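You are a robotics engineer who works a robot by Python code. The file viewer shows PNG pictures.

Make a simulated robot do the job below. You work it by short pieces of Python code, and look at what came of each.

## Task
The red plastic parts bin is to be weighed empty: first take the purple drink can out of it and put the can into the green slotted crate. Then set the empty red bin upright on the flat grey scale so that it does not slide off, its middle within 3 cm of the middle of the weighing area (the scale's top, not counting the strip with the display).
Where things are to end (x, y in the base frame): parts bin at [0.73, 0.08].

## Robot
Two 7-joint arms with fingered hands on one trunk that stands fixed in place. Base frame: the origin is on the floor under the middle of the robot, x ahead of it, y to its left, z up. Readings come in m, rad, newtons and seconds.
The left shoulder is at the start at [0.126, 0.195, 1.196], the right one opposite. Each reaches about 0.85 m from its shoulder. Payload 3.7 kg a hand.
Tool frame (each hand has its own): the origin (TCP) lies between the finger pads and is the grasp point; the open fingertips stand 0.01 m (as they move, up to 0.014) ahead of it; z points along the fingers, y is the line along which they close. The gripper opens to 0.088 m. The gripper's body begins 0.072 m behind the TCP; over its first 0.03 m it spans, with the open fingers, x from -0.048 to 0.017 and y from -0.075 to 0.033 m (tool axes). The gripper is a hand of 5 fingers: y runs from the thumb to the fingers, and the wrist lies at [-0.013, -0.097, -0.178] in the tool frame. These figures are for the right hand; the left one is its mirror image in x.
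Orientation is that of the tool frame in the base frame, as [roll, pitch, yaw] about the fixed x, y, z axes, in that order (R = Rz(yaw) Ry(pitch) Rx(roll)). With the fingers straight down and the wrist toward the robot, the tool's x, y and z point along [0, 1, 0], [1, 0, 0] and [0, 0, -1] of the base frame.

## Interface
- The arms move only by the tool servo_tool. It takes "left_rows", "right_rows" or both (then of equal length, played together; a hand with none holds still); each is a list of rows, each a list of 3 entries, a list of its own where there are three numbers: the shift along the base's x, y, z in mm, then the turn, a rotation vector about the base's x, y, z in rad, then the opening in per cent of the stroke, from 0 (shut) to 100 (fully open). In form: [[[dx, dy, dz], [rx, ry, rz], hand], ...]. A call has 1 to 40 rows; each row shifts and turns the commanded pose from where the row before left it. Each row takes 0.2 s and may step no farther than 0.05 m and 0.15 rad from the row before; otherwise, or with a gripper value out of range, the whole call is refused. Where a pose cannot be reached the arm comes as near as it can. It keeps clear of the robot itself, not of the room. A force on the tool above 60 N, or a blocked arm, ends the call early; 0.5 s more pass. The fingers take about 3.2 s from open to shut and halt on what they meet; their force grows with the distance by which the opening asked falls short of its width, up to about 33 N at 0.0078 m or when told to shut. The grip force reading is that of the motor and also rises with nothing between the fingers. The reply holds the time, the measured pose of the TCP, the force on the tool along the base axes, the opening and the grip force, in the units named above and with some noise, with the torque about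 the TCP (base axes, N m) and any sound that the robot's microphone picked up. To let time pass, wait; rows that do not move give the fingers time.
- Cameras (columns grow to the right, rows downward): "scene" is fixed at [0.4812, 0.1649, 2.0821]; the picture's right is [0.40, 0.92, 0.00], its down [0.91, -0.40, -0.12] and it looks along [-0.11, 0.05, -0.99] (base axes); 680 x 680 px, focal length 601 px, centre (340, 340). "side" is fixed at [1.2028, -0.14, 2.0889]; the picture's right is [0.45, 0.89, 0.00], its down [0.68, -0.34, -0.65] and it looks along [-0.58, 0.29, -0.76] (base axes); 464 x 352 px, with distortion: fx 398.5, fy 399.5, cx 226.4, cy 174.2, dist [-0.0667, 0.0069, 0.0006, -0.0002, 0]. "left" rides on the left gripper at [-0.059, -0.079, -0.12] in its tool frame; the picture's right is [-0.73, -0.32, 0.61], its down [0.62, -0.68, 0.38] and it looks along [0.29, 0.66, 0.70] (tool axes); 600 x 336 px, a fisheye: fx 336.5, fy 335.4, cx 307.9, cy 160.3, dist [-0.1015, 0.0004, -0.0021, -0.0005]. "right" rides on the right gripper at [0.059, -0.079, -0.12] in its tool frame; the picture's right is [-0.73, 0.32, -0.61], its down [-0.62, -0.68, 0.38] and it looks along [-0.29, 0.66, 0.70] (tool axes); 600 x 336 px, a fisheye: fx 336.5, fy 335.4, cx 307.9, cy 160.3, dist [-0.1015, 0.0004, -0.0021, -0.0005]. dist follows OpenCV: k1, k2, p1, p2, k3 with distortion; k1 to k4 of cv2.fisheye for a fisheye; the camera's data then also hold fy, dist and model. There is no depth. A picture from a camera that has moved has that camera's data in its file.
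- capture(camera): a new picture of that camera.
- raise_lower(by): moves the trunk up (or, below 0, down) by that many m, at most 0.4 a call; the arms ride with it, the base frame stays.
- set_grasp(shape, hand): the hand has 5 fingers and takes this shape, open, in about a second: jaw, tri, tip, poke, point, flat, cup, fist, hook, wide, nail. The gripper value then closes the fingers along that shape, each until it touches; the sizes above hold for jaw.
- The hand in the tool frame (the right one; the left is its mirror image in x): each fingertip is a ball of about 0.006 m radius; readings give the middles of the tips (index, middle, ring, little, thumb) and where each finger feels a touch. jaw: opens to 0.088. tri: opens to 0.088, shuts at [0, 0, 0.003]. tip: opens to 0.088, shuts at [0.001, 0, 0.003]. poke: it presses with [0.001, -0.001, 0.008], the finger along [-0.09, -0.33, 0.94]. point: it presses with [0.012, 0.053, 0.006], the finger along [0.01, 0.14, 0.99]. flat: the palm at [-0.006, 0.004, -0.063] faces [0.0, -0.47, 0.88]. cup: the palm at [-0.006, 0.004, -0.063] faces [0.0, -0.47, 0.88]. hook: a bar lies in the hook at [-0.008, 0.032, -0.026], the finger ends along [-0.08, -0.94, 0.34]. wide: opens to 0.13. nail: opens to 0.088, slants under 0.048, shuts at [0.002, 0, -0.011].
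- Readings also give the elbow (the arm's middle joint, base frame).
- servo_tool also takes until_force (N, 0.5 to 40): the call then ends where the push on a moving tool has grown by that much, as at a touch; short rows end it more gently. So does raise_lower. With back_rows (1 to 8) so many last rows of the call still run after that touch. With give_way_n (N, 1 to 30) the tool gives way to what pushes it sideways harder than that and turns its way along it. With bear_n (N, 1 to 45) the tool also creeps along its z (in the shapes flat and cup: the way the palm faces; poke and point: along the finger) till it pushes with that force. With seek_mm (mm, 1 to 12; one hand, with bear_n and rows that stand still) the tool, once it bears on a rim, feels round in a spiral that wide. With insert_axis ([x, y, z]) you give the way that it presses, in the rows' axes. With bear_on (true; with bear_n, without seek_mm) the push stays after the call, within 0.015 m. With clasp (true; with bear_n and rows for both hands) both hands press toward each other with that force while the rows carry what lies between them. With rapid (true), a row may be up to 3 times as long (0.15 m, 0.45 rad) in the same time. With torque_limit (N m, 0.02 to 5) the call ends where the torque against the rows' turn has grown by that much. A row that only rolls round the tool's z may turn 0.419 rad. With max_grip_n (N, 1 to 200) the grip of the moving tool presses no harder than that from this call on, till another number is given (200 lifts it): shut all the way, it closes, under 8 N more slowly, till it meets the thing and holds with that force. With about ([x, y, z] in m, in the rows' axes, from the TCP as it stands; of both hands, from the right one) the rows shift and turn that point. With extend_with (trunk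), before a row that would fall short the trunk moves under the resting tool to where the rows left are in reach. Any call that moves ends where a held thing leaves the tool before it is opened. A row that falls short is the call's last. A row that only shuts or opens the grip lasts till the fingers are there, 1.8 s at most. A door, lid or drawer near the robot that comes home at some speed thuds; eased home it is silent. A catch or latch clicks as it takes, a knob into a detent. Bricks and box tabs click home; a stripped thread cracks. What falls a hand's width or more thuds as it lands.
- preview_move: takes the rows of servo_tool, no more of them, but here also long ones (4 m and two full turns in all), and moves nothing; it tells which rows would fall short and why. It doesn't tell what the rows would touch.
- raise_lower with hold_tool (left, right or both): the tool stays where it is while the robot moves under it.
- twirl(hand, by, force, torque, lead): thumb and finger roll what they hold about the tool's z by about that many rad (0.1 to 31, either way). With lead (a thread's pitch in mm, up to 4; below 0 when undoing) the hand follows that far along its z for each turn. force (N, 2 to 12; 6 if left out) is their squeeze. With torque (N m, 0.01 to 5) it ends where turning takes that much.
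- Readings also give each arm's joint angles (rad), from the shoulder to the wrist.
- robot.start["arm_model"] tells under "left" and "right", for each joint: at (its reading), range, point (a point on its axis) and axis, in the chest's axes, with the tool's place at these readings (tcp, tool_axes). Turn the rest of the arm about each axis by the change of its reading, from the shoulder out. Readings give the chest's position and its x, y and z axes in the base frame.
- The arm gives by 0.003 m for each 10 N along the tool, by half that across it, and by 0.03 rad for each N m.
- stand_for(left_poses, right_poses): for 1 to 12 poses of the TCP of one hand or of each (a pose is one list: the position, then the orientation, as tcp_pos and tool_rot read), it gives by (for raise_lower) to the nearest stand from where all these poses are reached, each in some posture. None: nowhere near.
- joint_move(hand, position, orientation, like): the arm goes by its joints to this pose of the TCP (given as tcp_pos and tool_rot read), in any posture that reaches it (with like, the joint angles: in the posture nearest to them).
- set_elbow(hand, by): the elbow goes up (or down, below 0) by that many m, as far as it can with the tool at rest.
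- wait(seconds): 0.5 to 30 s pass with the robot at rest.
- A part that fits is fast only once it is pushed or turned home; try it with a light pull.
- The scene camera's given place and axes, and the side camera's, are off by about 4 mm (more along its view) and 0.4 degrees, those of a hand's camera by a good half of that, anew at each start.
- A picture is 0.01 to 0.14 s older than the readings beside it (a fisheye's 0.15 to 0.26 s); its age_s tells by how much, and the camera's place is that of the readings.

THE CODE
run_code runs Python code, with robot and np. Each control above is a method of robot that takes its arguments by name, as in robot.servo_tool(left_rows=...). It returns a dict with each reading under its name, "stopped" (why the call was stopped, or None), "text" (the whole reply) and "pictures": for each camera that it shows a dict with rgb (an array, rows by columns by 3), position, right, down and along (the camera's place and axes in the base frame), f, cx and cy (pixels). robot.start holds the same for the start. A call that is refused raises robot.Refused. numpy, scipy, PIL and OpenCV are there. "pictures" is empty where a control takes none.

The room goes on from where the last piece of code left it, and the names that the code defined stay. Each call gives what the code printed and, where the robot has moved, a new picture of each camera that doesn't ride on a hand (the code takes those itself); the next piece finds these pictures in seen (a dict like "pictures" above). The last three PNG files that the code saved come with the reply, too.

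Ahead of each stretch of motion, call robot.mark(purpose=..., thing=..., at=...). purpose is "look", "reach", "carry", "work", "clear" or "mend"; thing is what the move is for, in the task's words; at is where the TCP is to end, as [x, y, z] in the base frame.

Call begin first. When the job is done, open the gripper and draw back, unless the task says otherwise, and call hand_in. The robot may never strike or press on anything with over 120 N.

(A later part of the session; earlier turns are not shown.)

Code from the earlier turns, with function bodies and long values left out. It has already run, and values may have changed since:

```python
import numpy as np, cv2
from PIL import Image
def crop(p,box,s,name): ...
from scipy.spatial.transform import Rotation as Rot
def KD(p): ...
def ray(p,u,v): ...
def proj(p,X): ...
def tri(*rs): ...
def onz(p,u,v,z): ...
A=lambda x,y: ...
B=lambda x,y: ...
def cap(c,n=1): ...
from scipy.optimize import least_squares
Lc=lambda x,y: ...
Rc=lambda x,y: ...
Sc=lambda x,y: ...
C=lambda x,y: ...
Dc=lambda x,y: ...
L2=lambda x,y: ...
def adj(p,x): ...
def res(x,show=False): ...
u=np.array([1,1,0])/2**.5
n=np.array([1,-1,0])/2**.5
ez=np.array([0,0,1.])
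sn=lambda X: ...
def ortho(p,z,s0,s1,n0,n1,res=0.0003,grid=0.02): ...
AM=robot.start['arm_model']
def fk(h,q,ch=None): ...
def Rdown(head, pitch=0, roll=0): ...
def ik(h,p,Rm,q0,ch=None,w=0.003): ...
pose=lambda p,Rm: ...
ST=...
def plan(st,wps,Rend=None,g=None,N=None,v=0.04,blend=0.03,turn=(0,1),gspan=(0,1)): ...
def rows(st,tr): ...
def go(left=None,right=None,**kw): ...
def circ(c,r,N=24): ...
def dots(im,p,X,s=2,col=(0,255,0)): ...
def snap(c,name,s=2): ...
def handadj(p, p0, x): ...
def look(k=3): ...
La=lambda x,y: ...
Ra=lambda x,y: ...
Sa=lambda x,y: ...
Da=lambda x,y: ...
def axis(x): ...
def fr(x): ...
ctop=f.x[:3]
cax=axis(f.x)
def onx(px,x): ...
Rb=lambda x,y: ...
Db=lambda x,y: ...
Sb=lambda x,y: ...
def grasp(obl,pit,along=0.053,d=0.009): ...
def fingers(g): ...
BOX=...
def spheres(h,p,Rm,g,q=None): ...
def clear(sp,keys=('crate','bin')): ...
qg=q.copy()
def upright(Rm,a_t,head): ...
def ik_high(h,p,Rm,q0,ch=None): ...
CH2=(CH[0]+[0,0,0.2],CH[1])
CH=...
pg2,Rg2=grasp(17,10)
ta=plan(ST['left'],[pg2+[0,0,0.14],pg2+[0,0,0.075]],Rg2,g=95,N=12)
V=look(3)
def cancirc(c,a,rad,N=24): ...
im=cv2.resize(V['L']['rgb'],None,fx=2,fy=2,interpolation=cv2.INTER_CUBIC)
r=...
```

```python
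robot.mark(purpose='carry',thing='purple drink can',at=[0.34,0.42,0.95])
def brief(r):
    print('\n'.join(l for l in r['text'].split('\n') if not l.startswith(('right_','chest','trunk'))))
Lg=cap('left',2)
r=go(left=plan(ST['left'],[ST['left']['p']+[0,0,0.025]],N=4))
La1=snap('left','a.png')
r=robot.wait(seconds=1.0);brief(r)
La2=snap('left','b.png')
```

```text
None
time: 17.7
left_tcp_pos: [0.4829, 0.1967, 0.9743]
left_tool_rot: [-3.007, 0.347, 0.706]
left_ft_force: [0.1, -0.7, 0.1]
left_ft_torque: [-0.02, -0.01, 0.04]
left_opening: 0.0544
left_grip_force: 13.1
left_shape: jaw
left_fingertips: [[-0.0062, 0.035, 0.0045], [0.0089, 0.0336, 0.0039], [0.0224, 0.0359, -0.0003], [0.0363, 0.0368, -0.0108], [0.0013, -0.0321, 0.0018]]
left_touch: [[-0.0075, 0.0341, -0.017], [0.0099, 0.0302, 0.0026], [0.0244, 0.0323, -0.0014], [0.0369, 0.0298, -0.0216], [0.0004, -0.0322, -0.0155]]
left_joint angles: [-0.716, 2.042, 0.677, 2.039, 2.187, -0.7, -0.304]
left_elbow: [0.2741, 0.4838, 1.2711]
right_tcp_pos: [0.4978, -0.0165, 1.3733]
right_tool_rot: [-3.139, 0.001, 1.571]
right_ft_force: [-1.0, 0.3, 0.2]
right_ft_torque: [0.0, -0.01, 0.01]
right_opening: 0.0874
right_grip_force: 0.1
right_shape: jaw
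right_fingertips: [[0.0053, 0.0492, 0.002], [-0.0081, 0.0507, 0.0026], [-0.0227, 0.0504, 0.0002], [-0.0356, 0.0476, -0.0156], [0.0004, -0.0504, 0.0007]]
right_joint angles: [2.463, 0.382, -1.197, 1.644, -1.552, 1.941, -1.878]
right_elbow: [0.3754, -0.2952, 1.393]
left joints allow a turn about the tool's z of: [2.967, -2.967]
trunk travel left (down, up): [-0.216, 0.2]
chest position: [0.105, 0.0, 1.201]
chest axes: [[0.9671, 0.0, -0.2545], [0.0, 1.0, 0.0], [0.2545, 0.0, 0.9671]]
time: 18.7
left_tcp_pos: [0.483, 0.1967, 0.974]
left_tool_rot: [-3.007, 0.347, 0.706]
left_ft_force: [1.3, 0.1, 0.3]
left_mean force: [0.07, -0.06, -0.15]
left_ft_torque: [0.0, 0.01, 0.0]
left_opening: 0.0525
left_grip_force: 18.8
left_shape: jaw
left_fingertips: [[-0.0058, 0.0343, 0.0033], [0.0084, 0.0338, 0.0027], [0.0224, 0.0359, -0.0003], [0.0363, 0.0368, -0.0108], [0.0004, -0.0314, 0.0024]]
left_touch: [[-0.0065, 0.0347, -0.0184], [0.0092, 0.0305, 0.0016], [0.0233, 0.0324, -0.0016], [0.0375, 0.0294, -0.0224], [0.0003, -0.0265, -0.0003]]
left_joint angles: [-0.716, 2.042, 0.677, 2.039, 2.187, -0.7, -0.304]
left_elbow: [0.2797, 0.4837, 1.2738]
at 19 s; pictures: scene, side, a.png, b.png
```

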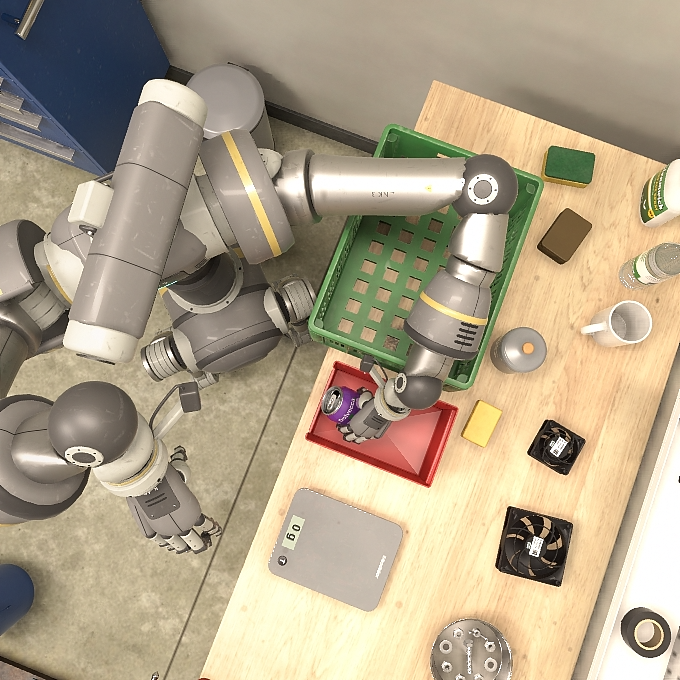

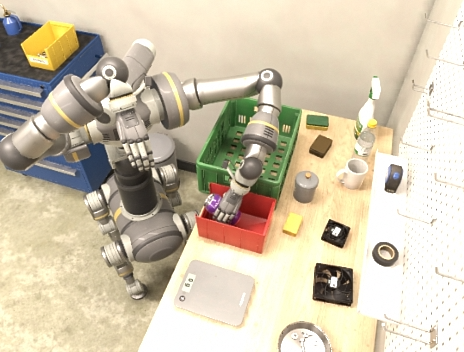

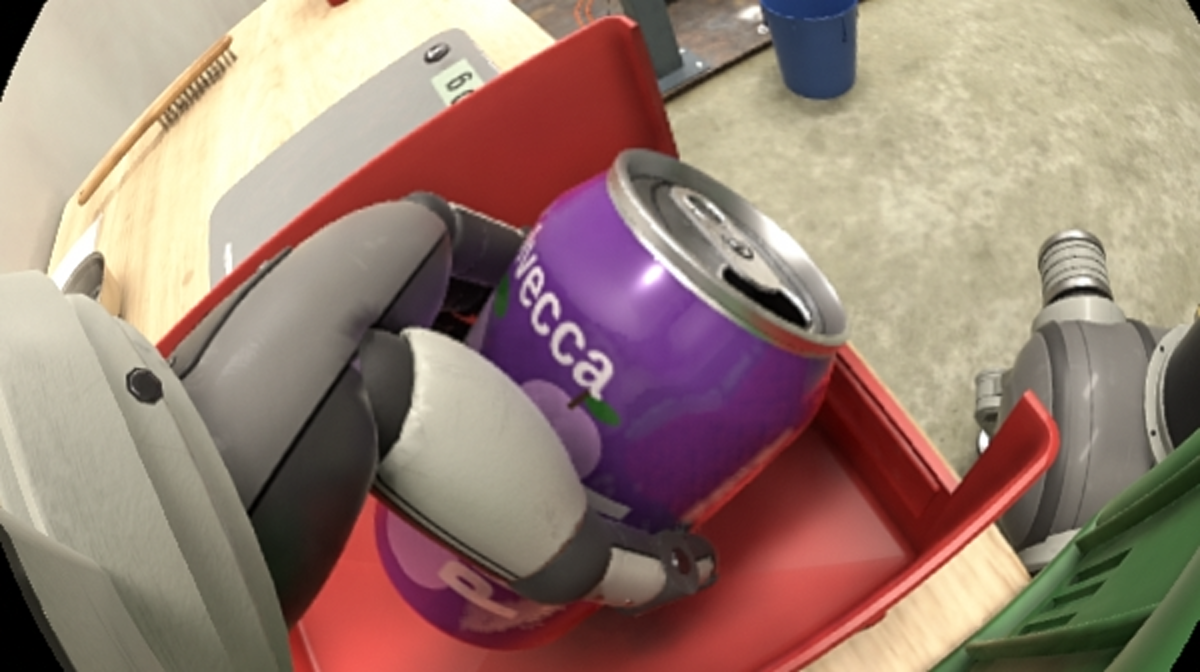

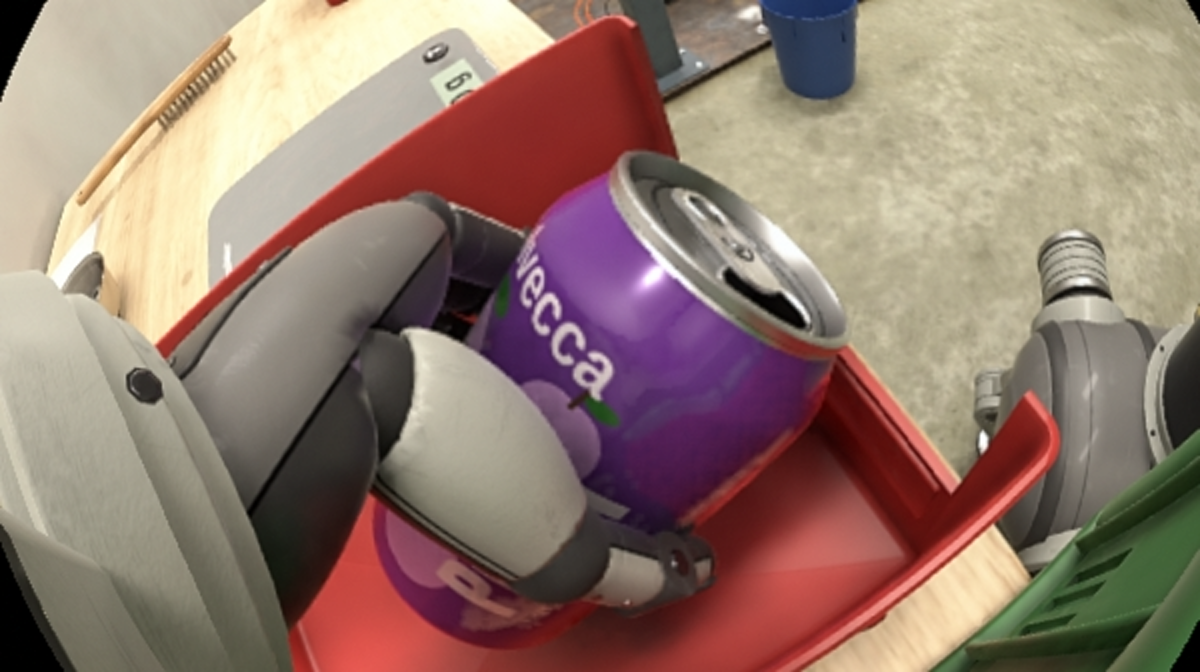

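```python
V=look(2)
pL=np.array(r['left_tcp_pos']);RL=Rot.from_euler('xyz',r['left_tool_rot']).as_matrix();qL=np.array(r['left_joint angles'])
rim=[ray(V['L'],*L2(*a)) for a in[(632,151),(611,175),(635,228),(700,289),(770,335),(825,350),(847,325),(825,272),(765,213),(690,166)]]
sil=[ray(V['L'],*L2(*a)) for a in[(530,228),(497,285),(468,340),(805,422),(750,477),(705,520)]]
def fr2(x): return fr(np.r_[x,0.0272,0.033])
f=least_squares(fr2,np.r_[ctop+[0,0,0.025],0.64,0.0])
ct2=f.x[:3];ca2=axis(f.x);print(sn(ct2),np.degrees(f.x[3:5]),f.fun.round(4))
a_t=RL.T@ca2;m_t=RL.T@(ct2+0.058*ca2-pL);print(a_t,m_t)
im=cv2.resize(V['L']['rgb'],None,fx=2,fy=2,interpolation=cv2.INTER_CUBIC)
dots(im,V['L'],cancirc(ct2,ca2,0.0272));dots(im,V['L'],np.r_[cancirc(ct2+0.018*ca2,ca2,0.033),cancirc(ct2+0.106*ca2,ca2,0.033)],col=(255,255,0))
Image.fromarray(im).save('a.png')
a=ST['left']['R']@a_t;ah=np.r_[a[:2],0];ah/=np.linalg.norm(ah);v=np.cross(a,ah)
Rlay=Rot.from_rotvec(v/np.linalg.norm(v)*np.arccos(a@ah)).as_matrix()@ST['left']['R']
play=0.55*u-0.08*n+(0.909+0.033)*ez-Rlay@m_t
p0=ST['left']['p']
tc=plan(ST['left'],[np.r_[p0[:2],1.155],np.r_[play[:2],1.155],play+[0,0,0.015]],Rlay,turn=(0.15,0.7),v=0.036)
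q=qL.copy()
for s in tc:
    q,e=ik('left',s['p'],s['R'],q);sp=spheres('left',s['p'],s['R'],70,q)
    cn=[(s['p']+s['R']@(m_t+k*a_t),0.036) for k in(-0.04,0,0.04)]
    print(sn(s['p']).round(3),q.round(2),round(e,4),sn(fk('left',q)[2][3]).round(2),clear(sp),clear(cn))
print(clear(spheres('left',play,Rlay,100,q)))
print(robot.preview_move(left_rows=rows(ST['left'],tc))['text'])
```

```text
[0.4424 0.2054 1.0162] [38.41    3.4397] [-0.0001 -0.0007  0.0001 -0.0002  0.0003  0.0001 -0.0003  0.0008 -0.0003
 -0.0003  0.0003  0.0004  0.0002 -0.0006 -0.0002  0.0002]
[0.948  0.0276 0.317 ] [ 0.005  0.004 -0.009]
[0.482 0.203 0.978] [-0.71  2.04  0.68  2.04  2.19 -0.71 -0.3 ] 0.0 [ 0.54 -0.15  1.27] (0.0159, 17, 'bin', 0) (0.0148, 0, 'bin', 2)
[0.482 0.203 0.986] [-0.69  2.04  0.69  2.04  2.2  -0.73 -0.29] 0.0 [ 0.54 -0.15  1.27] (0.0159, 17, 'bin', 0) (0.0221, 0, 'bin', 2)
[0.482 0.203 1.   ] [-0.66  2.03  0.69  2.04  2.21 -0.76 -0.28] 0.0 [ 0.53 -0.15  1.28] (0.0159, 17, 'bin', 0) (0.0297, 0, 'bin', 0)
[0.482 0.203 1.019] [-0.61  2.03  0.71  2.05  2.23 -0.8  -0.26] 0.0 [ 0.53 -0.16  1.28] (0.0181, 16, 'bin', 0) (0.031, 1, 'bin', 0)
[0.482 0.203 1.044] [-0.56  2.02  0.73  2.04  2.25 -0.86 -0.24] 0.0 [ 0.53 -0.16  1.29] (0.0291, 16, 'bin', 0) (0.0314, 2, 'bin', 1)
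[0.482 0.203 1.074] [-0.5   2.02  0.75  2.04  2.28 -0.93 -0.21] 0.0 [ 0.52 -0.16  1.3 ] (0.0481, 26, 'bin', 1) (0.0398, 2, 'bin', 1)
[0.482 0.202 1.109] [-0.41  2.03  0.77  2.05  2.26 -0.98 -0.16] 0.0 [ 0.52 -0.17  1.31] (0.0692, 16, 'crate', 0) (0.0628, 2, 'bin', 0)
[0.484 0.193 1.141] [-0.31  2.01  0.79  2.06  2.24 -1.06 -0.12] 0.0 [ 0.51 -0.18  1.32] (0.0874, 16, 'crate', 0) (0.0778, 2, 'crate', 0)
[0.491 0.163 1.154] [-0.21  1.92  0.78  2.1   2.18 -1.16 -0.11] 0.0 [ 0.5  -0.21  1.3 ] (0.0875, 16, 'crate', 0) (0.0654, 2, 'crate', 0)
[0.499 0.129 1.155] [-0.14  1.79  0.78  2.15  2.09 -1.27 -0.11] 0.0 [ 0.49 -0.24  1.27] (0.0865, 16, 'crate', 0) (0.0518, 2, 'crate', 0)
[0.507 0.096 1.155] [-0.07  1.65  0.81  2.2   2.   -1.41 -0.12] 0.0 [ 0.48 -0.26  1.23] (0.0793, 20, 'crate', 0) (0.0489, 2, 'crate', 0)
[0.514 0.062 1.155] [-0.03  1.51  0.88  2.24  1.94 -1.55 -0.16] 0.0 [ 0.48 -0.27  1.19] (0.0751, 20, 'crate', 0) (0.0539, 2, 'crate', 0)
[0.522 0.029 1.155] [-0.01  1.38  0.96  2.26  1.89 -1.69 -0.21] 0.0 [ 0.47 -0.28  1.15] (0.0395, 37, 'crate', 1) (0.0691, 2, 'crate', 0)
[ 0.53  -0.005  1.155] [ 0.    1.27  1.05  2.27  1.84 -1.82 -0.3 ] 0.0 [ 0.45 -0.28  1.12] (0.0072, 37, 'crate', 1) (0.0804, 2, 'crate', 3)
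[ 0.537 -0.038  1.154] [ 0.01  1.18  1.15  2.27  1.8  -1.93 -0.4 ] 0.0 [ 0.44 -0.28  1.09] (-0.0202, 37, 'crate', 1) (0.0779, 2, 'crate', 3)
[ 0.545 -0.07   1.146] [-0.05  1.09  1.27  2.28  1.76 -1.98 -0.53] 0.0 [ 0.42 -0.29  1.07] (-0.0441, 37, 'crate', 1) (0.0693, 2, 'crate', 3)
[ 0.548 -0.084  1.115] [-0.08  0.98  1.28  2.3   1.68 -1.98 -0.64] 0.0 [ 0.4  -0.29  1.04] (-0.05, 37, 'crate', 1) (0.0436, 2, 'crate', 3)
[ 0.548 -0.085  1.081] [-0.12  0.88  1.25  2.33  1.6  -1.95 -0.72] 0.0 [ 0.38 -0.29  1.02] (-0.05, 37, 'crate', 1) (0.022, 2, 'crate', 3)
[ 0.548 -0.085  1.047] [-0.15  0.78  1.2   2.35  1.52 -1.9  -0.8 ] 0.0 [ 0.35 -0.28  0.99] (-0.0458, 37, 'crate', 2) (0.0161, 2, 'crate', 3)
[ 0.548 -0.085  1.016] [-0.18  0.7   1.16  2.36  1.44 -1.86 -0.87] 0.0 [ 0.33 -0.28  0.98] (-0.0448, 36, 'crate', 2) (0.0161, 2, 'crate', 3)
[ 0.548 -0.085  0.992] [-0.2   0.64  1.12  2.36  1.38 -1.82 -0.94] 0.0 [ 0.31 -0.28  0.97] (-0.045, 36, 'crate', 2) (0.0161, 2, 'crate', 3)
[ 0.548 -0.085  0.972] [-0.22  0.6   1.09  2.35  1.34 -1.78 -0.98] 0.0 [ 0.3  -0.27  0.96] (-0.0424, 35, 'crate', 2) (0.0161, 2, 'crate', 3)
[ 0.548 -0.085  0.959] [-0.23  0.57  1.07  2.34  1.31 -1.76 -1.02] 0.0 [ 0.29 -0.27  0.95] (-0.0476, 35, 'crate', 2) (0.0161, 2, 'crate', 3)
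[ 0.548 -0.085  0.95 ] [-0.24  0.55  1.05  2.34  1.29 -1.74 -1.04] 0.0 [ 0.28 -0.27  0.95] (-0.0506, 35, 'crate', 2) (0.0148, 2, 'crate', 4)
[ 0.548 -0.085  0.947] [-0.24  0.54  1.05  2.34  1.28 -1.74 -1.04] 0.0 [ 0.28 -0.27  0.95] (-0.0516, 35, 'crate', 2) (0.012, 0, 'crate', 4)
(-0.0516, 35, 'crate', 2)
every row is in reach
left fingertips at the last pose, as now bent (base frame): [[0.347, 0.422, 0.937], [0.357, 0.431, 0.942], [0.368, 0.437, 0.948], [0.376, 0.441, 0.963], [0.306, 0.472, 0.949]]
at 19 s; pictures: scene, side, a.png
```

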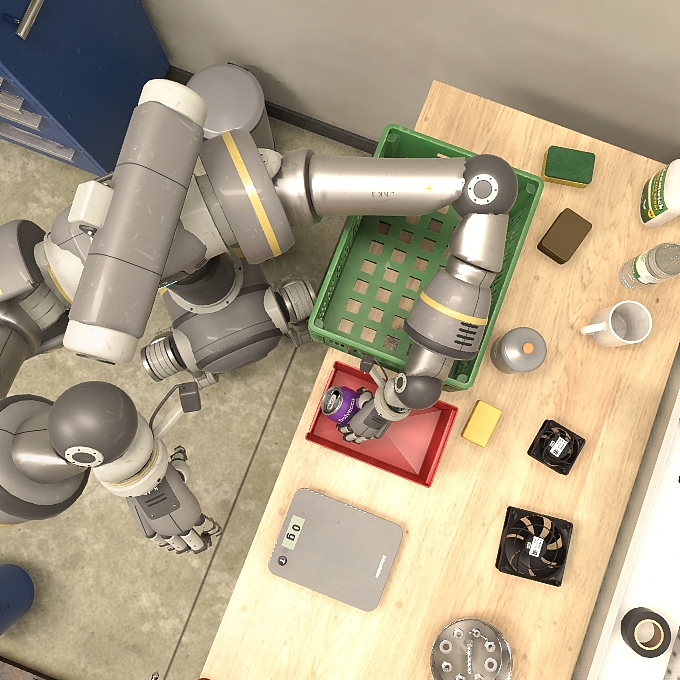

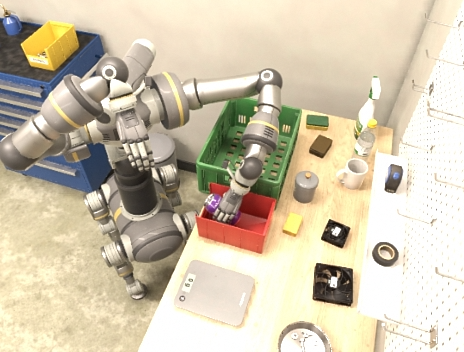

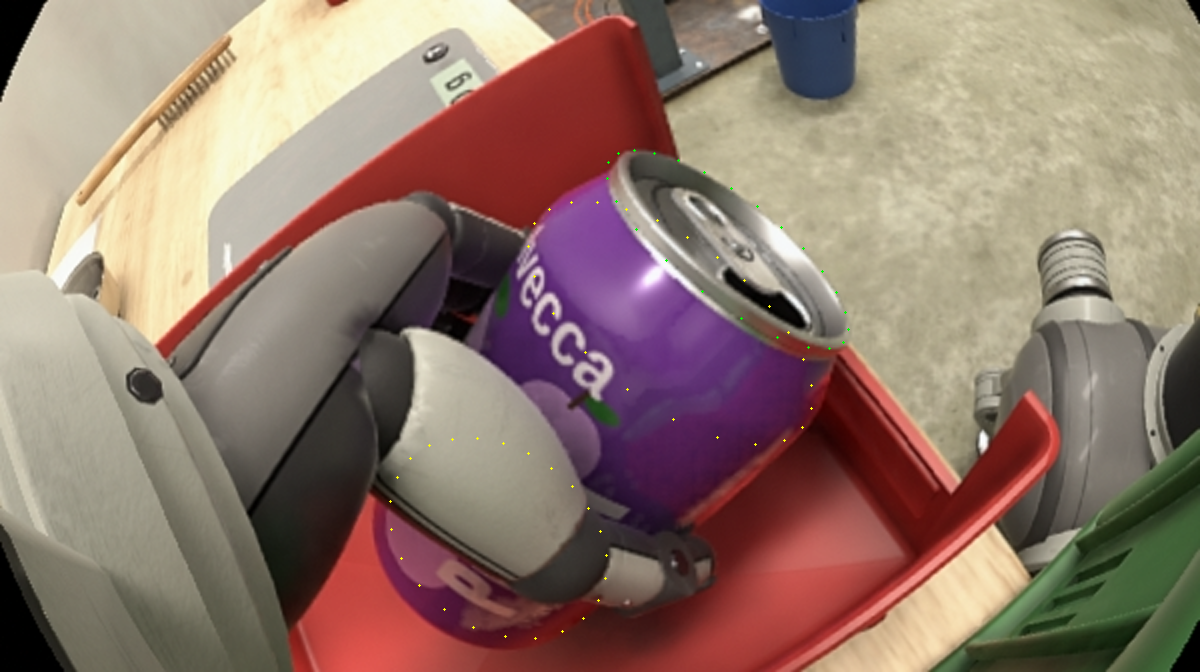

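```python
def fkj(h,q):
    m=AM[h];Rm=CH[1].copy();t=CH[0].copy();pts=[];ax=[]
    for i in range(7):
        p=np.array(m['point'][i]);a=np.array(m['axis'][i]);pts.append(Rm@p+t);ax.append(Rm@a)
        Ri=cv2.Rodrigues(a*(q[i]-m['at'][i]))[0];t=t+Rm@(p-Ri@p);Rm=Rm@Ri
    tcp=Rm@np.array(m['tcp'])+t;pts=np.array(pts);ax=np.array(ax)
    return tcp,Rm@np.array(m['tool_axes']).T,np.r_[np.cross(ax,tcp-pts).T,0.2*ax.T]
def ikf(h,p,Rm,q):
    rg=np.array(AM[h]['range']);q=q.copy()
    for it in range(8):
        a,b,J=fkj(h,q);e=np.r_[p-a,0.2*cv2.Rodrigues(Rm@b.T)[0].ravel()]
        if np.linalg.norm(e)<3e-4:break
        q=np.clip(q+J.T@np.linalg.solve(J@J.T+1e-4*np.eye(6),e*(0.5 if it==0 else 1)),rg[:,0]+.03,rg[:,1]-.03)
    return q,np.linalg.norm(e)
def margin(h,q):
    rg=np.array(AM[h]['range']);return float(np.min(np.minimum(q-rg[:,0],rg[:,1]-q)))
def clearv(sp,keys=('crate','bin')):
    c=np.array([sn(x) for x,_ in sp])[:,None];rad=np.array([x for _,x in sp])[:,None]
    Bx=np.array([b for k in keys for b in BOX[k]])
    d=np.linalg.norm(np.maximum(0,np.maximum(Bx[None,:,0]-c,c-Bx[None,:,1])),axis=2)-rad
    return d
res_=[]
for dh in[0,15,30,45,60,75,90]:
  for pit in[-20,-10,0]:
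    Rl=Rot.from_euler('z',dh,degrees=True).as_matrix()@Rot.from_rotvec(ah*np.radians(pit)).as_matrix()@Rlay
    for s_,n_ in[(0.55,0.0),(0.55,-0.08),(0.55,-0.14),(0.51,-0.14),(0.55,-0.18)]:
      for zc in[1.155,1.22]:
        pl=s_*u+n_*n+0.942*ez-Rl@m_t
        tc=plan(ST['left'],[np.r_[p0[:2],zc],np.r_[pl[:2],zc],pl],Rl,turn=(0.12,0.5),v=0.045)
        q=qL.copy();em=0;mg=9;ez_=9
        for s in tc:
            q,e=ikf('left',s['p'],s['R'],q);em=max(em,e);mg=min(mg,margin('left',q))
        E=fk('left',q)[2][3]
        d=clearv(spheres('left',pl,Rl,100,q),['crate'])
        res_.append((dh,pit,s_,n_,zc,round(em,4),round(mg,2),round(E[2],3),round(d[:32,:4].min(),3),round(d[32:].min(),3)))
for x in sorted([x for x in res_ if x[5]<0.001],key=lambda x:-x[-1])[:45]:print([float(v) for v in x])
```

```text
[0.0, 0.0, 0.55, 0.0, 1.155, 0.0003, 0.09, 0.952, 0.032, -0.045]
[0.0, 0.0, 0.55, 0.0, 1.22, 0.0003, 0.09, 0.945, 0.032, -0.045]
[0.0, -10.0, 0.55, 0.0, 1.155, 0.0003, 0.1, 0.934, 0.035, -0.047]
[0.0, -10.0, 0.55, 0.0, 1.22, 0.0003, 0.11, 0.924, 0.035, -0.047]
[0.0, -20.0, 0.55, 0.0, 1.155, 0.0003, 0.08, 0.922, 0.036, -0.059]
[0.0, -20.0, 0.55, 0.0, 1.22, 0.0003, 0.14, 0.91, 0.036, -0.059]
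[0.0, -20.0, 0.55, -0.08, 1.155, 0.0002, 0.08, 0.902, 0.031, -0.06]
at 19 s; pictures: none, as the robot has not moved
```

```python
for x in sorted([x for x in res_ if x[-1]>0.03],key=lambda x:x[5])[:12]:print([float(v) for v in x])
CH0=(np.array(robot.start['chest position']),np.array(robot.start['chest axes']).T)
import time;t0=time.time()
res2=[]
for up in[0.1,0.18]:
 CH=(CH0[0]+[0,0,up],CH0[1])
 st=dict(ST['left'],p=p0+[0,0,up])
 for dh in[-30,-15,0,20,45,70,90]:
  for pit in[-10,5,20]:
    Rl=Rot.from_euler('z',dh,degrees=True).as_matrix()@Rot.from_rotvec(ah*np.radians(pit)).as_matrix()@Rlay
    for s_,n_ in[(0.55,0.0),(0.55,-0.08),(0.53,-0.15)]:
        zc=1.16
        pl=s_*u+n_*n+0.942*ez-Rl@m_t
        tc=plan(st,[np.r_[p0[:2],zc],np.r_[pl[:2],zc],pl],Rl,turn=(0.05,0.5),v=0.045)
        q=qL.copy();em=0;mg=9
        for s in tc:
            q,e=ikf('left',s['p'],s['R'],q);em=max(em,e);mg=min(mg,margin('left',q))
        E=fk('left',q)[2][3]
        d=clearv(spheres('left',pl,Rl,100,q),['crate'])
        res2.append((up,dh,pit,s_,n_,round(em,4),round(mg,2),round(E[2],3),round(d[:32,:4].min(),3),round(d[32:].min(),3)))
CH=CH0
print(time.time()-t0)
for x in sorted([x for x in res2 if x[5]<0.002],key=lambda x:-x[-1])[:40]:print([float(v) for v in x])
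```

```text
[90.0, 0.0, 0.55, 0.0, 1.22, 0.0032, 0.03, 1.316, -0.02, 0.07]
[90.0, 0.0, 0.55, 0.0, 1.155, 0.0041, 0.03, 1.331, -0.02, 0.07]
[75.0, 0.0, 0.55, -0.18, 1.155, 0.0073, 0.03, 1.224, 0.03, 0.037]
[90.0, 0.0, 0.55, -0.18, 1.155, 0.0073, 0.03, 1.264, 0.034, 0.059]
[90.0, 0.0, 0.55, -0.18, 1.22, 0.0078, 0.03, 1.244, 0.034, 0.05]
[90.0, 0.0, 0.55, -0.14, 1.22, 0.0229, 0.03, 1.269, 0.034, 0.067]
[90.0, 0.0, 0.55, -0.14, 1.155, 0.0232, 0.03, 1.283, 0.034, 0.069]
[75.0, 0.0, 0.55, 0.0, 1.22, 0.0253, 0.03, 1.23, -0.009, 0.072]
[75.0, 0.0, 0.55, 0.0, 1.155, 0.0269, 0.03, 1.251, -0.009, 0.075]
[90.0, 0.0, 0.55, -0.08, 1.22, 0.0277, 0.03, 1.274, 0.034, 0.078]
[75.0, 0.0, 0.55, -0.14, 1.22, 0.0282, 0.03, 1.232, 0.03, 0.045]
[75.0, 0.0, 0.55, -0.14, 1.155, 0.029, 0.03, 1.253, 0.03, 0.054]
1.6215970516204834
[0.1, 90.0, 20.0, 0.53, -0.15, 0.0003, 0.11, 1.356, 0.05, 0.119]
[0.1, 70.0, 20.0, 0.55, -0.08, 0.0001, 0.13, 1.321, 0.026, 0.116]
[0.1, 90.0, 20.0, 0.55, -0.08, 0.0001, 0.19, 1.318, 0.03, 0.105]
[0.1, 45.0, 20.0, 0.55, 0.0, 0.0002, 0.11, 1.239, 0.026, 0.093]
[0.1, 70.0, 20.0, 0.55, 0.0, 0.0003, 0.18, 1.357, -0.011, 0.085]
[0.18, 70.0, 20.0, 0.55, 0.0, 0.0001, 0.07, 1.387, -0.011, 0.085]
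[0.1, 90.0, 20.0, 0.55, 0.0, 0.0002, 0.24, 1.38, -0.02, 0.08]
[0.18, 45.0, 20.0, 0.55, 0.0, 0.0002, 0.13, 1.212, 0.026, 0.08]
[0.18, 90.0, 20.0, 0.55, 0.0, 0.0, 0.08, 1.393, -0.02, 0.08]
[0.1, 90.0, 5.0, 0.55, 0.0, 0.0002, 0.07, 1.366, -0.02, 0.073]
[0.18, 20.0, 20.0, 0.55, 0.0, 0.0002, 0.09, 1.209, 0.031, 0.071]
[0.18, -30.0, 20.0, 0.55, 0.0, 0.0002, 0.13, 1.207, 0.024, 0.065]
[0.18, 0.0, 20.0, 0.55, 0.0, 0.0002, 0.09, 1.205, 0.028, 0.064]
[0.18, -15.0, 20.0, 0.55, 0.0, 0.0002, 0.1, 1.204, 0.024, 0.063]
[0.18, 70.0, 20.0, 0.55, -0.08, 0.0001, 0.03, 1.202, 0.026, 0.062]
[0.18, 70.0, 5.0, 0.55, 0.0, 0.0005, 0.03, 1.205, -0.003, 0.058]
[0.18, -30.0, 5.0, 0.55, 0.0, 0.0002, 0.22, 1.193, 0.026, 0.053]
[0.18, 45.0, 20.0, 0.55, -0.08, 0.0002, 0.06, 1.191, 0.03, 0.046]
[0.18, -30.0, -10.0, 0.55, 0.0, 0.0002, 0.3, 1.176, 0.03, 0.039]
[0.18, -15.0, 5.0, 0.55, 0.0, 0.0002, 0.16, 1.182, 0.026, 0.039]
[0.18, 20.0, 20.0, 0.55, -0.08, 0.0002, 0.03, 1.179, 0.04, 0.034]
[0.18, 0.0, 5.0, 0.55, 0.0, 0.0002, 0.1, 1.176, 0.03, 0.031]
[0.18, 0.0, 20.0, 0.55, -0.08, 0.0002, 0.03, 1.173, 0.049, 0.03]
[0.18, -30.0, 20.0, 0.55, -0.08, 0.0002, 0.08, 1.171, 0.059, 0.029]
[0.18, -15.0, 20.0, 0.55, -0.08, 0.0002, 0.05, 1.171, 0.064, 0.029]
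[0.18, 20.0, 5.0, 0.55, 0.0, 0.0002, 0.03, 1.175, 0.03, 0.029]
[0.18, -30.0, 5.0, 0.55, -0.08, 0.0002, 0.2, 1.163, 0.057, 0.023]
[0.18, -30.0, 20.0, 0.53, -0.15, 0.0002, 0.03, 1.153, 0.018, 0.016]
[0.18, -15.0, 5.0, 0.55, -0.08, 0.0002, 0.13, 1.156, 0.071, 0.016]
[0.18, -15.0, -10.0, 0.55, 0.0, 0.0002, 0.21, 1.16, 0.031, 0.014]
[0.18, -30.0, -10.0, 0.55, -0.08, 0.0002, 0.28, 1.156, 0.037, 0.013]
[0.18, 0.0, 5.0, 0.55, -0.08, 0.0002, 0.06, 1.153, 0.05, 0.013]
[0.18, -30.0, 5.0, 0.53, -0.15, 0.0002, 0.16, 1.149, -0.01, 0.012]
[0.18, -15.0, 5.0, 0.53, -0.15, 0.0003, 0.1, 1.143, 0.008, 0.006]
[0.18, 0.0, -10.0, 0.55, 0.0, 0.0002, 0.12, 1.154, 0.035, 0.005]
[0.18, 0.0, 5.0, 0.53, -0.15, 0.0003, 0.03, 1.139, 0.03, 0.005]
[0.18, -15.0, -10.0, 0.55, -0.08, 0.0002, 0.2, 1.143, 0.052, -0.001]
[0.1, -30.0, 20.0, 0.55, 0.0, 0.0001, 0.12, 1.109, 0.024, -0.005]
[0.18, -30.0, -10.0, 0.53, -0.15, 0.0002, 0.23, 1.147, -0.02, -0.005]
[0.1, -30.0, 5.0, 0.55, 0.0, 0.0001, 0.2, 1.096, 0.026, -0.007]
at 19 s; pictures: none, as the robot has not moved
```

```python
rng=np.random.default_rng(0)
def evalx(x,up=0,verbose=False,v=0.04):
    global CH
    dh,pit,s_,n_,zc,sv,t1_=x
    CH=(CH0[0]+[0,0,up],CH0[1]);st=dict(ST['left'],p=p0+[0,0,up])
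    Rl=Rot.from_euler('z',dh,degrees=True).as_matrix()@Rot.from_rotvec(ah*np.radians(pit)).as_matrix()@Rlay
    pl=s_*u+n_*n+0.942*ez-Rl@m_t
    tc=plan(st,[np.r_[p0[:2],zc-0.02],sv*u+0.1*n+zc*ez,np.r_[pl[:2],zc],pl],Rl,turn=(0.12 if up==0 else 0.02,t1_),v=v)
    q=qL.copy();em=0;mg=9;cl=9;dq=0
    for s in tc:
        q1,e=ikf('left',s['p'],s['R'],q);dq=max(dq,abs(q1-q).max());q=q1;em=max(em,e);mg=min(mg,margin('left',q))
        J=fk('left',q)[2]
        if verbose:
            cn=[(s['p']+s['R']@(m_t+k*a_t),0.036) for k in(-0.03,0,0.03)]
            print(sn(s['p']).round(3),q.round(2),round(e,4),sn(J[3]).round(2),clear(spheres('left',s['p'],s['R'],70,q)),clear(cn))
        cl=min(cl,J[3][2])
    d=clearv(spheres('left',pl,Rl,95,q)+[(pl+Rl@(m_t+k*a_t),0.036) for k in(-0.03,0.03)],['crate'])
    CH=CH0
    o=dict(em=em,mg=mg,elb=cl,hand=min(d[:32,:4].min(),d[-2:,:4].min()),floor=d[:32,4].min(),arm=d[32:-2].min(),dq=dq)
    sc=min(o['mg']/0.1,(o['elb']-1.12)/0.1,o['hand']/0.025,(o['floor']+0.004)/0.004,o['arm']/0.05)-200*max(0,em-0.0005)
    return sc,o,tc
lo=np.array([20,-5,0.48,-0.2,1.155,0.5,0.3]);hi=np.array([130,14,0.59,0.02,1.22,0.64,0.6])
best={}
for up in[0,0.1]:
    X=lo+(hi-lo)*rng.random((250,7))
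    for it in range(5):
        sc=np.array([evalx(x,up)[0] for x in X]);E=X[np.argsort(-sc)[:20]]
        X=np.clip(np.r_[E[:3],E.mean(0)+1.2*E.std(0)*rng.standard_normal((100,7))],lo,hi)
    best[up]=E[0];print(up,E[0],sc.max(),{k:round(float(v),3) for k,v in evalx(E[0],up)[1].items()})
_=evalx(best[0],0,True)
```

```text
0 [130.       4.6758   0.546   -0.1559   1.1858   0.5579   0.5746] 1.5239283501830503 {'em': 0.0, 'mg': 0.156, 'elb': 1.272, 'hand': 0.042, 'floor': 0.003, 'arm': 0.11, 'dq': 0.334}
0.1 [130.       4.4892   0.5475  -0.1534   1.1985   0.5579   0.5721] 1.5984994307676503 {'em': 0.0, 'mg': 0.16, 'elb': 1.351, 'hand': 0.041, 'floor': 0.003, 'arm': 0.109, 'dq': 0.247}
[0.482 0.203 0.978] [-0.71  2.04  0.68  2.04  2.19 -0.71 -0.3 ] 0.0 [ 0.54 -0.15  1.27] (0.0159, 17, 'bin', 0) (0.0145, 0, 'bin', 2)
[0.482 0.203 0.987] [-0.69  2.04  0.69  2.04  2.2  -0.73 -0.29] 0.0 [ 0.54 -0.15  1.27] (0.0159, 17, 'bin', 0) (0.0212, 0, 'bin', 2)
[0.482 0.203 1.001] [-0.65  2.03  0.69  2.04  2.21 -0.76 -0.28] 0.0001 [ 0.53 -0.15  1.28] (0.0159, 17, 'bin', 0) (0.0296, 0, 'bin', 0)
[0.482 0.203 1.021] [-0.61  2.02  0.71  2.05  2.23 -0.81 -0.26] 0.0001 [ 0.53 -0.16  1.28] (0.0183, 16, 'bin', 0) (0.0311, 1, 'bin', 0)
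[0.482 0.203 1.047] [-0.55  2.02  0.73  2.04  2.26 -0.87 -0.24] 0.0002 [ 0.53 -0.16  1.29] (0.0311, 27, 'bin', 1) (0.0331, 2, 'bin', 1)
[0.482 0.203 1.079] [-0.47  2.03  0.73  2.05  2.26 -0.92 -0.13] 0.0 [ 0.52 -0.17  1.3 ] (0.0515, 26, 'bin', 1) (0.0442, 2, 'bin', 0)
[0.482 0.203 1.116] [-0.3   2.07  0.68  2.08  2.19 -0.96  0.2 ] 0.0 [ 0.51 -0.17  1.33] (0.0771, 16, 'crate', 0) (0.0655, 2, 'bin', 0)
[0.488 0.195 1.153] [-0.15  2.13  0.63  2.08  2.15 -1.05  0.48] 0.0 [ 0.49 -0.17  1.36] (0.1057, 16, 'crate', 0) (0.0747, 2, 'crate', 0)
[0.507 0.169 1.171] [-0.02  2.14  0.55  2.07  2.1  -1.17  0.68] 0.0 [ 0.47 -0.19  1.37] (0.1097, 26, 'crate', 0) (0.0723, 2, 'crate', 0)
[0.53  0.138 1.178] [ 0.09  2.15  0.45  2.06  2.04 -1.27  0.86] 0.0 [ 0.46 -0.2   1.38] (0.0958, 26, 'crate', 0) (0.0726, 2, 'crate', 0)
[0.548 0.104 1.183] [ 0.18  2.17  0.35  2.05  1.99 -1.38  1.02] 0.0 [ 0.45 -0.21  1.39] (0.0949, 23, 'crate', 0) (0.0814, 2, 'crate', 0)
[0.555 0.066 1.185] [ 0.28  2.18  0.24  2.07  1.95 -1.48  1.19] 0.0 [ 0.43 -0.22  1.39] (0.0981, 20, 'crate', 0) (0.0947, 1, 'crate', 0)
[0.553 0.027 1.186] [ 0.38  2.21  0.13  2.11  1.93 -1.58  1.36] 0.0 [ 0.42 -0.23  1.4 ] (0.1117, 20, 'crate', 3) (0.1017, 0, 'crate', 0)
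[ 0.551 -0.011  1.186] [ 0.46  2.26  0.01  2.13  1.92 -1.67  1.52] 0.0 [ 0.4  -0.24  1.41] (0.1146, 20, 'crate', 3) (0.1144, 0, 'crate', 3)
[ 0.549 -0.05   1.186] [ 0.52  2.31 -0.11  2.14  1.92 -1.74  1.66] 0.0 [ 0.38 -0.25  1.42] (0.1191, 20, 'crate', 3) (0.1124, 0, 'crate', 3)
[ 0.546 -0.089  1.186] [ 0.69  2.3  -0.27  2.17  1.86 -1.76  1.58] 0.0 [ 0.36 -0.27  1.4 ] (0.1202, 20, 'crate', 3) (0.1134, 0, 'crate', 3)
[ 0.544 -0.127  1.181] [ 0.85  2.31 -0.44  2.19  1.8  -1.75  1.49] 0.0 [ 0.34 -0.3   1.39] (0.1176, 20, 'crate', 3) (0.1106, 0, 'crate', 3)
[ 0.543 -0.148  1.151] [ 0.93  2.32 -0.59  2.24  1.72 -1.69  1.48] 0.0 [ 0.33 -0.31  1.38] (0.095, 20, 'crate', 3) (0.0871, 0, 'crate', 3)
[ 0.542 -0.151  1.112] [ 0.93  2.29 -0.7   2.29  1.64 -1.62  1.55] 0.0 [ 0.34 -0.31  1.37] (0.0692, 21, 'crate', 3) (0.0604, 0, 'crate', 3)
[ 0.542 -0.151  1.074] [ 0.91  2.25 -0.79  2.33  1.55 -1.55  1.62] 0.0 [ 0.35 -0.31  1.36] (0.0534, 22, 'crate', 3) (0.0441, 0, 'crate', 3)
[ 0.542 -0.151  1.036] [ 0.88  2.2  -0.88  2.35  1.46 -1.49  1.69] 0.0 [ 0.36 -0.31  1.35] (0.0476, 9, 'crate', 3) (0.0421, 0, 'crate', 3)
[ 0.542 -0.151  1.005] [ 0.85  2.15 -0.95  2.36  1.37 -1.44  1.76] 0.0 [ 0.38 -0.31  1.34] (0.0421, 9, 'crate', 3) (0.0421, 0, 'crate', 3)
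[ 0.542 -0.151  0.979] [ 0.82  2.1  -1.    2.35  1.3  -1.41  1.81] 0.0 [ 0.39 -0.31  1.33] (0.0421, 9, 'crate', 3) (0.0421, 0, 'crate', 3)
[ 0.542 -0.151  0.959] [ 0.8   2.06 -1.03  2.34  1.25 -1.39  1.85] 0.0002 [ 0.4  -0.31  1.32] (0.0309, 20, 'crate', 4) (0.0229, 2, 'crate', 4)
[ 0.542 -0.151  0.944] [ 0.78  2.03 -1.06  2.34  1.21 -1.37  1.87] 0.0001 [ 0.41 -0.3   1.31] (0.0166, 20, 'crate', 4) (0.0085, 2, 'crate', 4)
[ 0.542 -0.151  0.936] [ 0.77  2.02 -1.07  2.33  1.19 -1.37  1.89] 0.0 [ 0.41 -0.3   1.31] (0.008, 20, 'crate', 4) (-0.0001, 2, 'crate', 4)
[ 0.542 -0.151  0.933] [ 0.77  2.01 -1.08  2.33  1.18 -1.36  1.89] 0.0 [ 0.42 -0.3   1.3 ] (0.0051, 20, 'crate', 4) (-0.003, 0, 'crate', 4)
at 19 s; pictures: none, as the robot has not moved
```

```python
xb=[120,3,0.546,-0.16,1.18,0.55,0.56]
print(evalx(xb)[1])
Rl=Rot.from_euler('z',xb[0],degrees=True).as_matrix()@Rot.from_rotvec(ah*np.radians(xb[1])).as_matrix()@Rlay
pl=xb[2]*u+xb[3]*n+0.942*ez-Rl@m_t
tc=plan(ST['left'],[np.r_[p0[:2],1.16],0.55*u+0.1*n+1.18*ez,np.r_[pl[:2],1.18],pl+[0,0,0.018]],Rl,turn=(0.12,0.57),v=0.034)
rw=rows(ST['left'],tc);print(len(rw),max(np.linalg.norm(x[1]) for x in rw))
N=len(tc)
while max(np.linalg.norm(x[1]) for x in rw)>0.148:
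    N+=1;tc=plan(ST['left'],[np.r_[p0[:2],1.16],0.55*u+0.1*n+1.18*ez,np.r_[pl[:2],1.18],pl+[0,0,0.018]],Rl,turn=(0.11,0.61),N=N);rw=rows(ST['left'],tc)
q=qL.copy();mg=9;el=9
for s in tc:
    q,e=ikf('left',s['p'],s['R'],q);mg=min(mg,margin('left',q));el=min(el,fk('left',q)[2][3][2])
pv=robot.preview_move(left_rows=rw)['text'];print(N,mg,el,pv)
if pv.startswith('every row') and mg>0.08 and el>1.24:
    robot.mark(purpose='carry',thing='purple drink can',at=[float(x) for x in pl])
    r=go(left=tc)
    Lk=snap('left','a.png')
```

```text
{'em': np.float64(0.00023680593698444), 'mg': 0.09685506020419599, 'elb': np.float64(1.2723816205493887), 'hand': np.float64(0.043389947072722264), 'floor': np.float64(0.003864517274028762), 'arm': np.float64(0.09826088459977056), 'dq': np.float64(0.3279706439410187)}
31 0.2045902457908069
39 0.09657787892896996 1.2719290347170515 every row is in reach
left fingertips at the last pose, as now bent (base frame): [[0.286, 0.524, 0.938], [0.273, 0.528, 0.943], [0.262, 0.535, 0.95], [0.255, 0.541, 0.964], [0.263, 0.464, 0.953]]
None
time: 27.0
left_tcp_pos: [0.2724, 0.493, 0.9485]
left_tool_rot: [-2.938, -0.323, 2.78]
left_ft_force: [0.2, -0.4, -0.5]
left_ft_torque: [-0.01, 0.01, 0.0]
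left_opening: 0.0515
left_grip_force: 10.1
left_shape: jaw
left_fingertips: [[-0.0058, 0.0343, 0.0033], [0.0094, 0.0325, 0.0024], [0.0239, 0.0352, 0.001], [0.0363, 0.0368, -0.0108], [-0.0006, -0.0302, 0.0021]]
left_touch: [[-0.0061, 0.0343, -0.0186], [0.0088, 0.03, 0.0022], [0.0235, 0.0309, -0.0012], [0.0371, 0.0279, -0.0227], [0.0004, -0.0307, -0.0147]]
left_joint angles: [0.878, 2.07, -1.154, 2.395, 1.093, -1.342, 1.749]
left_elbow: [0.0586, 0.5006, 1.3141]
right_tcp_pos: [0.4978, -0.0166, 1.3734]
right_tool_rot: [-3.141, 0.001, 1.571]
right_ft_force: [0.4, 0.0, 0.5]
right_ft_torque: [-0.01, 0.02, -0.01]
right_opening: 0.0874
right_grip_force: 0.2
right_shape: jaw
right_fingertips: [[0.0053, 0.0492, 0.002], [-0.0081, 0.0507, 0.0026], [-0.0227, 0.0504, 0.0002], [-0.0356, 0.0476, -0.0156], [0.0004, -0.0504, 0.0007]]
right_joint angles: [2.463, 0.382, -1.197, 1.644, -1.552, 1.941, -1.878]
right_elbow: [0.3754, -0.2952, 1.393]
left joints allow a turn about the tool's z of: [3.665, -1.396]
trunk travel left (down, up): [-0.216, 0.2]
chest position: [0.105, 0.0, 1.2011]
chest axes: [[0.9671, 0.0, -0.2544], [0.0, 1.0, 0.0], [0.2544, 0.0, 0.9671]]
at 27 s; pictures: scene, side, a.png
```

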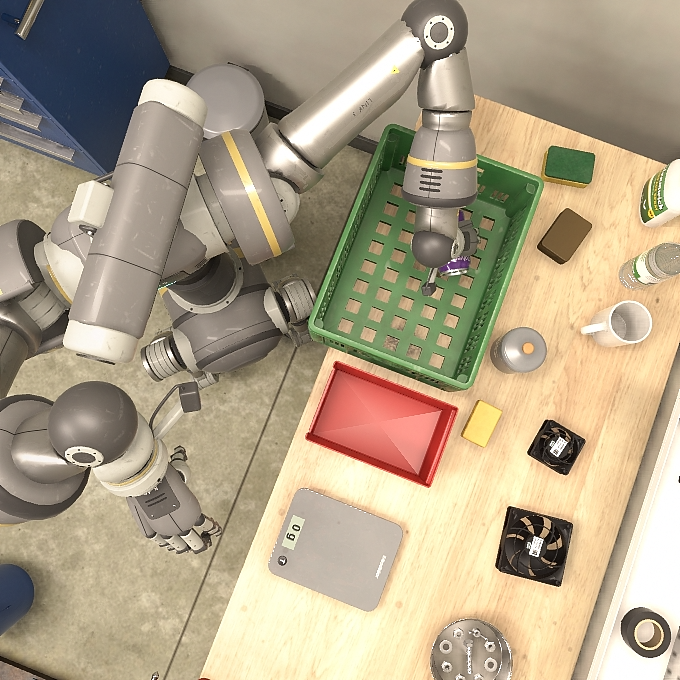

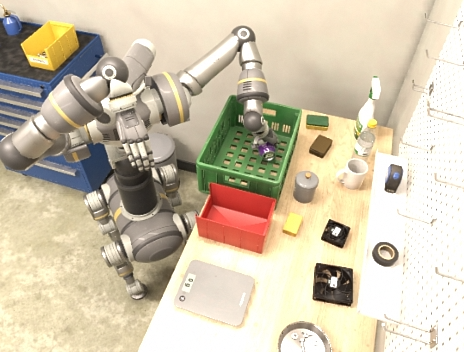

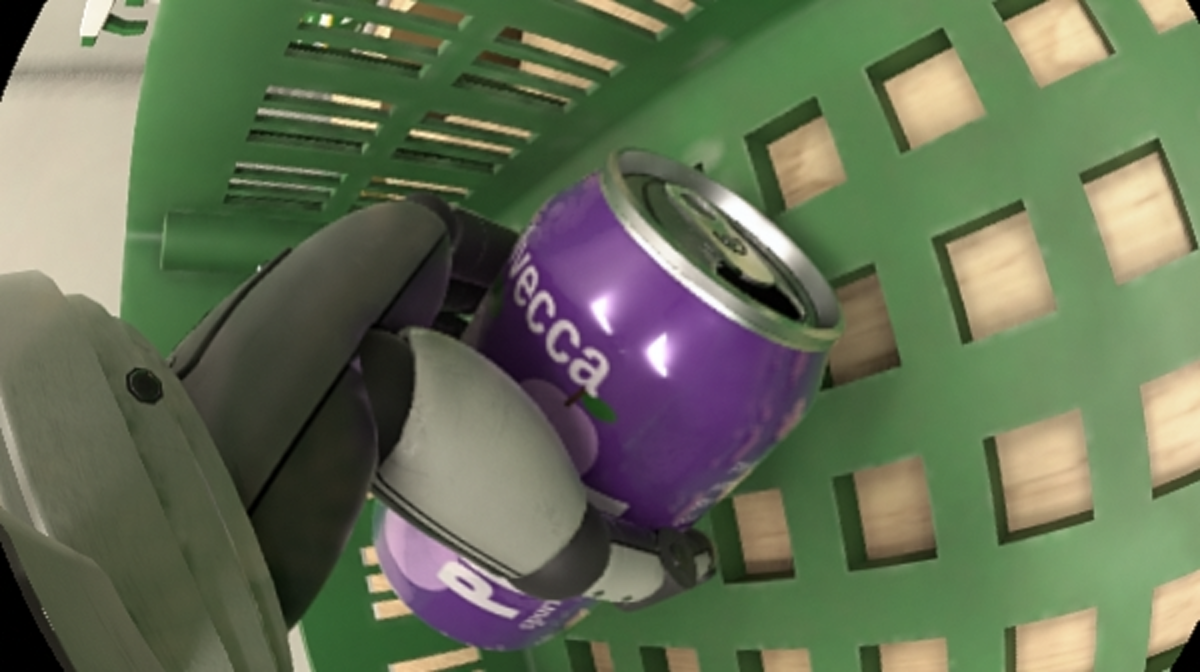

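```python
robot.mark(purpose='carry',thing='purple drink can',at=[float(x) for x in pl])
s=ST['left'];t=[dict(s,p=s['p']-[0,0,d]) for d in np.cumsum([.004,.004,.003,.002,.002,.002,.002,.002,.002,.002])]
r=go(left=t,until_force=2.5)
Lk=snap('left','a.png')
```

```text
stopped in row 9 (left hand): the force on the tool changed by as much as was asked; the commanded pose now lies on the row's line, as far along as the tool got
time: 29.3
left_tcp_pos: [0.2725, 0.4926, 0.9319]
left_tool_rot: [-2.94, -0.321, 2.779]
left_ft_force: [-0.3, -1.5, 1.1]
left_ft_torque: [-0.02, -0.05, 0.01]
left_opening: 0.0556
left_grip_force: 9.8
left_shape: jaw
left_fingertips: [[-0.0051, 0.0353, 0.0041], [0.009, 0.0341, 0.0034], [0.0239, 0.0352, 0.001], [0.0347, 0.0391, -0.0111], [0.0002, -0.0321, 0.0033]]
left_touch: [[-0.0064, 0.0344, -0.0188], [0.0086, 0.03, 0.0016], [0.0225, 0.0308, -0.0014], [0.0359, 0.0298, -0.0229], [-0.0003, -0.032, -0.0153]]
left_joint angles: [0.855, 2.03, -1.187, 2.382, 1.038, -1.326, 1.791]
left_elbow: [0.0685, 0.5043, 1.3043]
right_tcp_pos: [0.4978, -0.0167, 1.3733]
right_tool_rot: [-3.139, 0.001, 1.571]
right_ft_force: [-0.1, -0.5, 0.4]
right_ft_torque: [0.0, -0.04, 0.0]
right_opening: 0.0874
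right_grip_force: 0.0
right_shape: jaw
right_fingertips: [[0.0053, 0.0492, 0.002], [-0.0081, 0.0507, 0.0026], [-0.0227, 0.0504, 0.0002], [-0.0356, 0.0476, -0.0156], [0.0004, -0.0504, 0.0007]]
right_joint angles: [2.463, 0.382, -1.197, 1.644, -1.552, 1.941, -1.878]
right_elbow: [0.3754, -0.2952, 1.393]
left joints allow a turn about the tool's z of: [0.873, -1.396]
trunk travel left (down, up): [-0.216, 0.199]
chest position: [0.105, -0.0001, 1.2011]
chest axes: [[0.9671, 0.0, -0.2543], [0.0, 1.0, 0.0001], [0.2543, -0.0001, 0.9671]]
stopped in row 9 (left hand): the force on the tool changed by as much as was asked; the commanded pose now lies on the row's line, as far along as the tool got
at 29 s; pictures: scene, side, a.png
```

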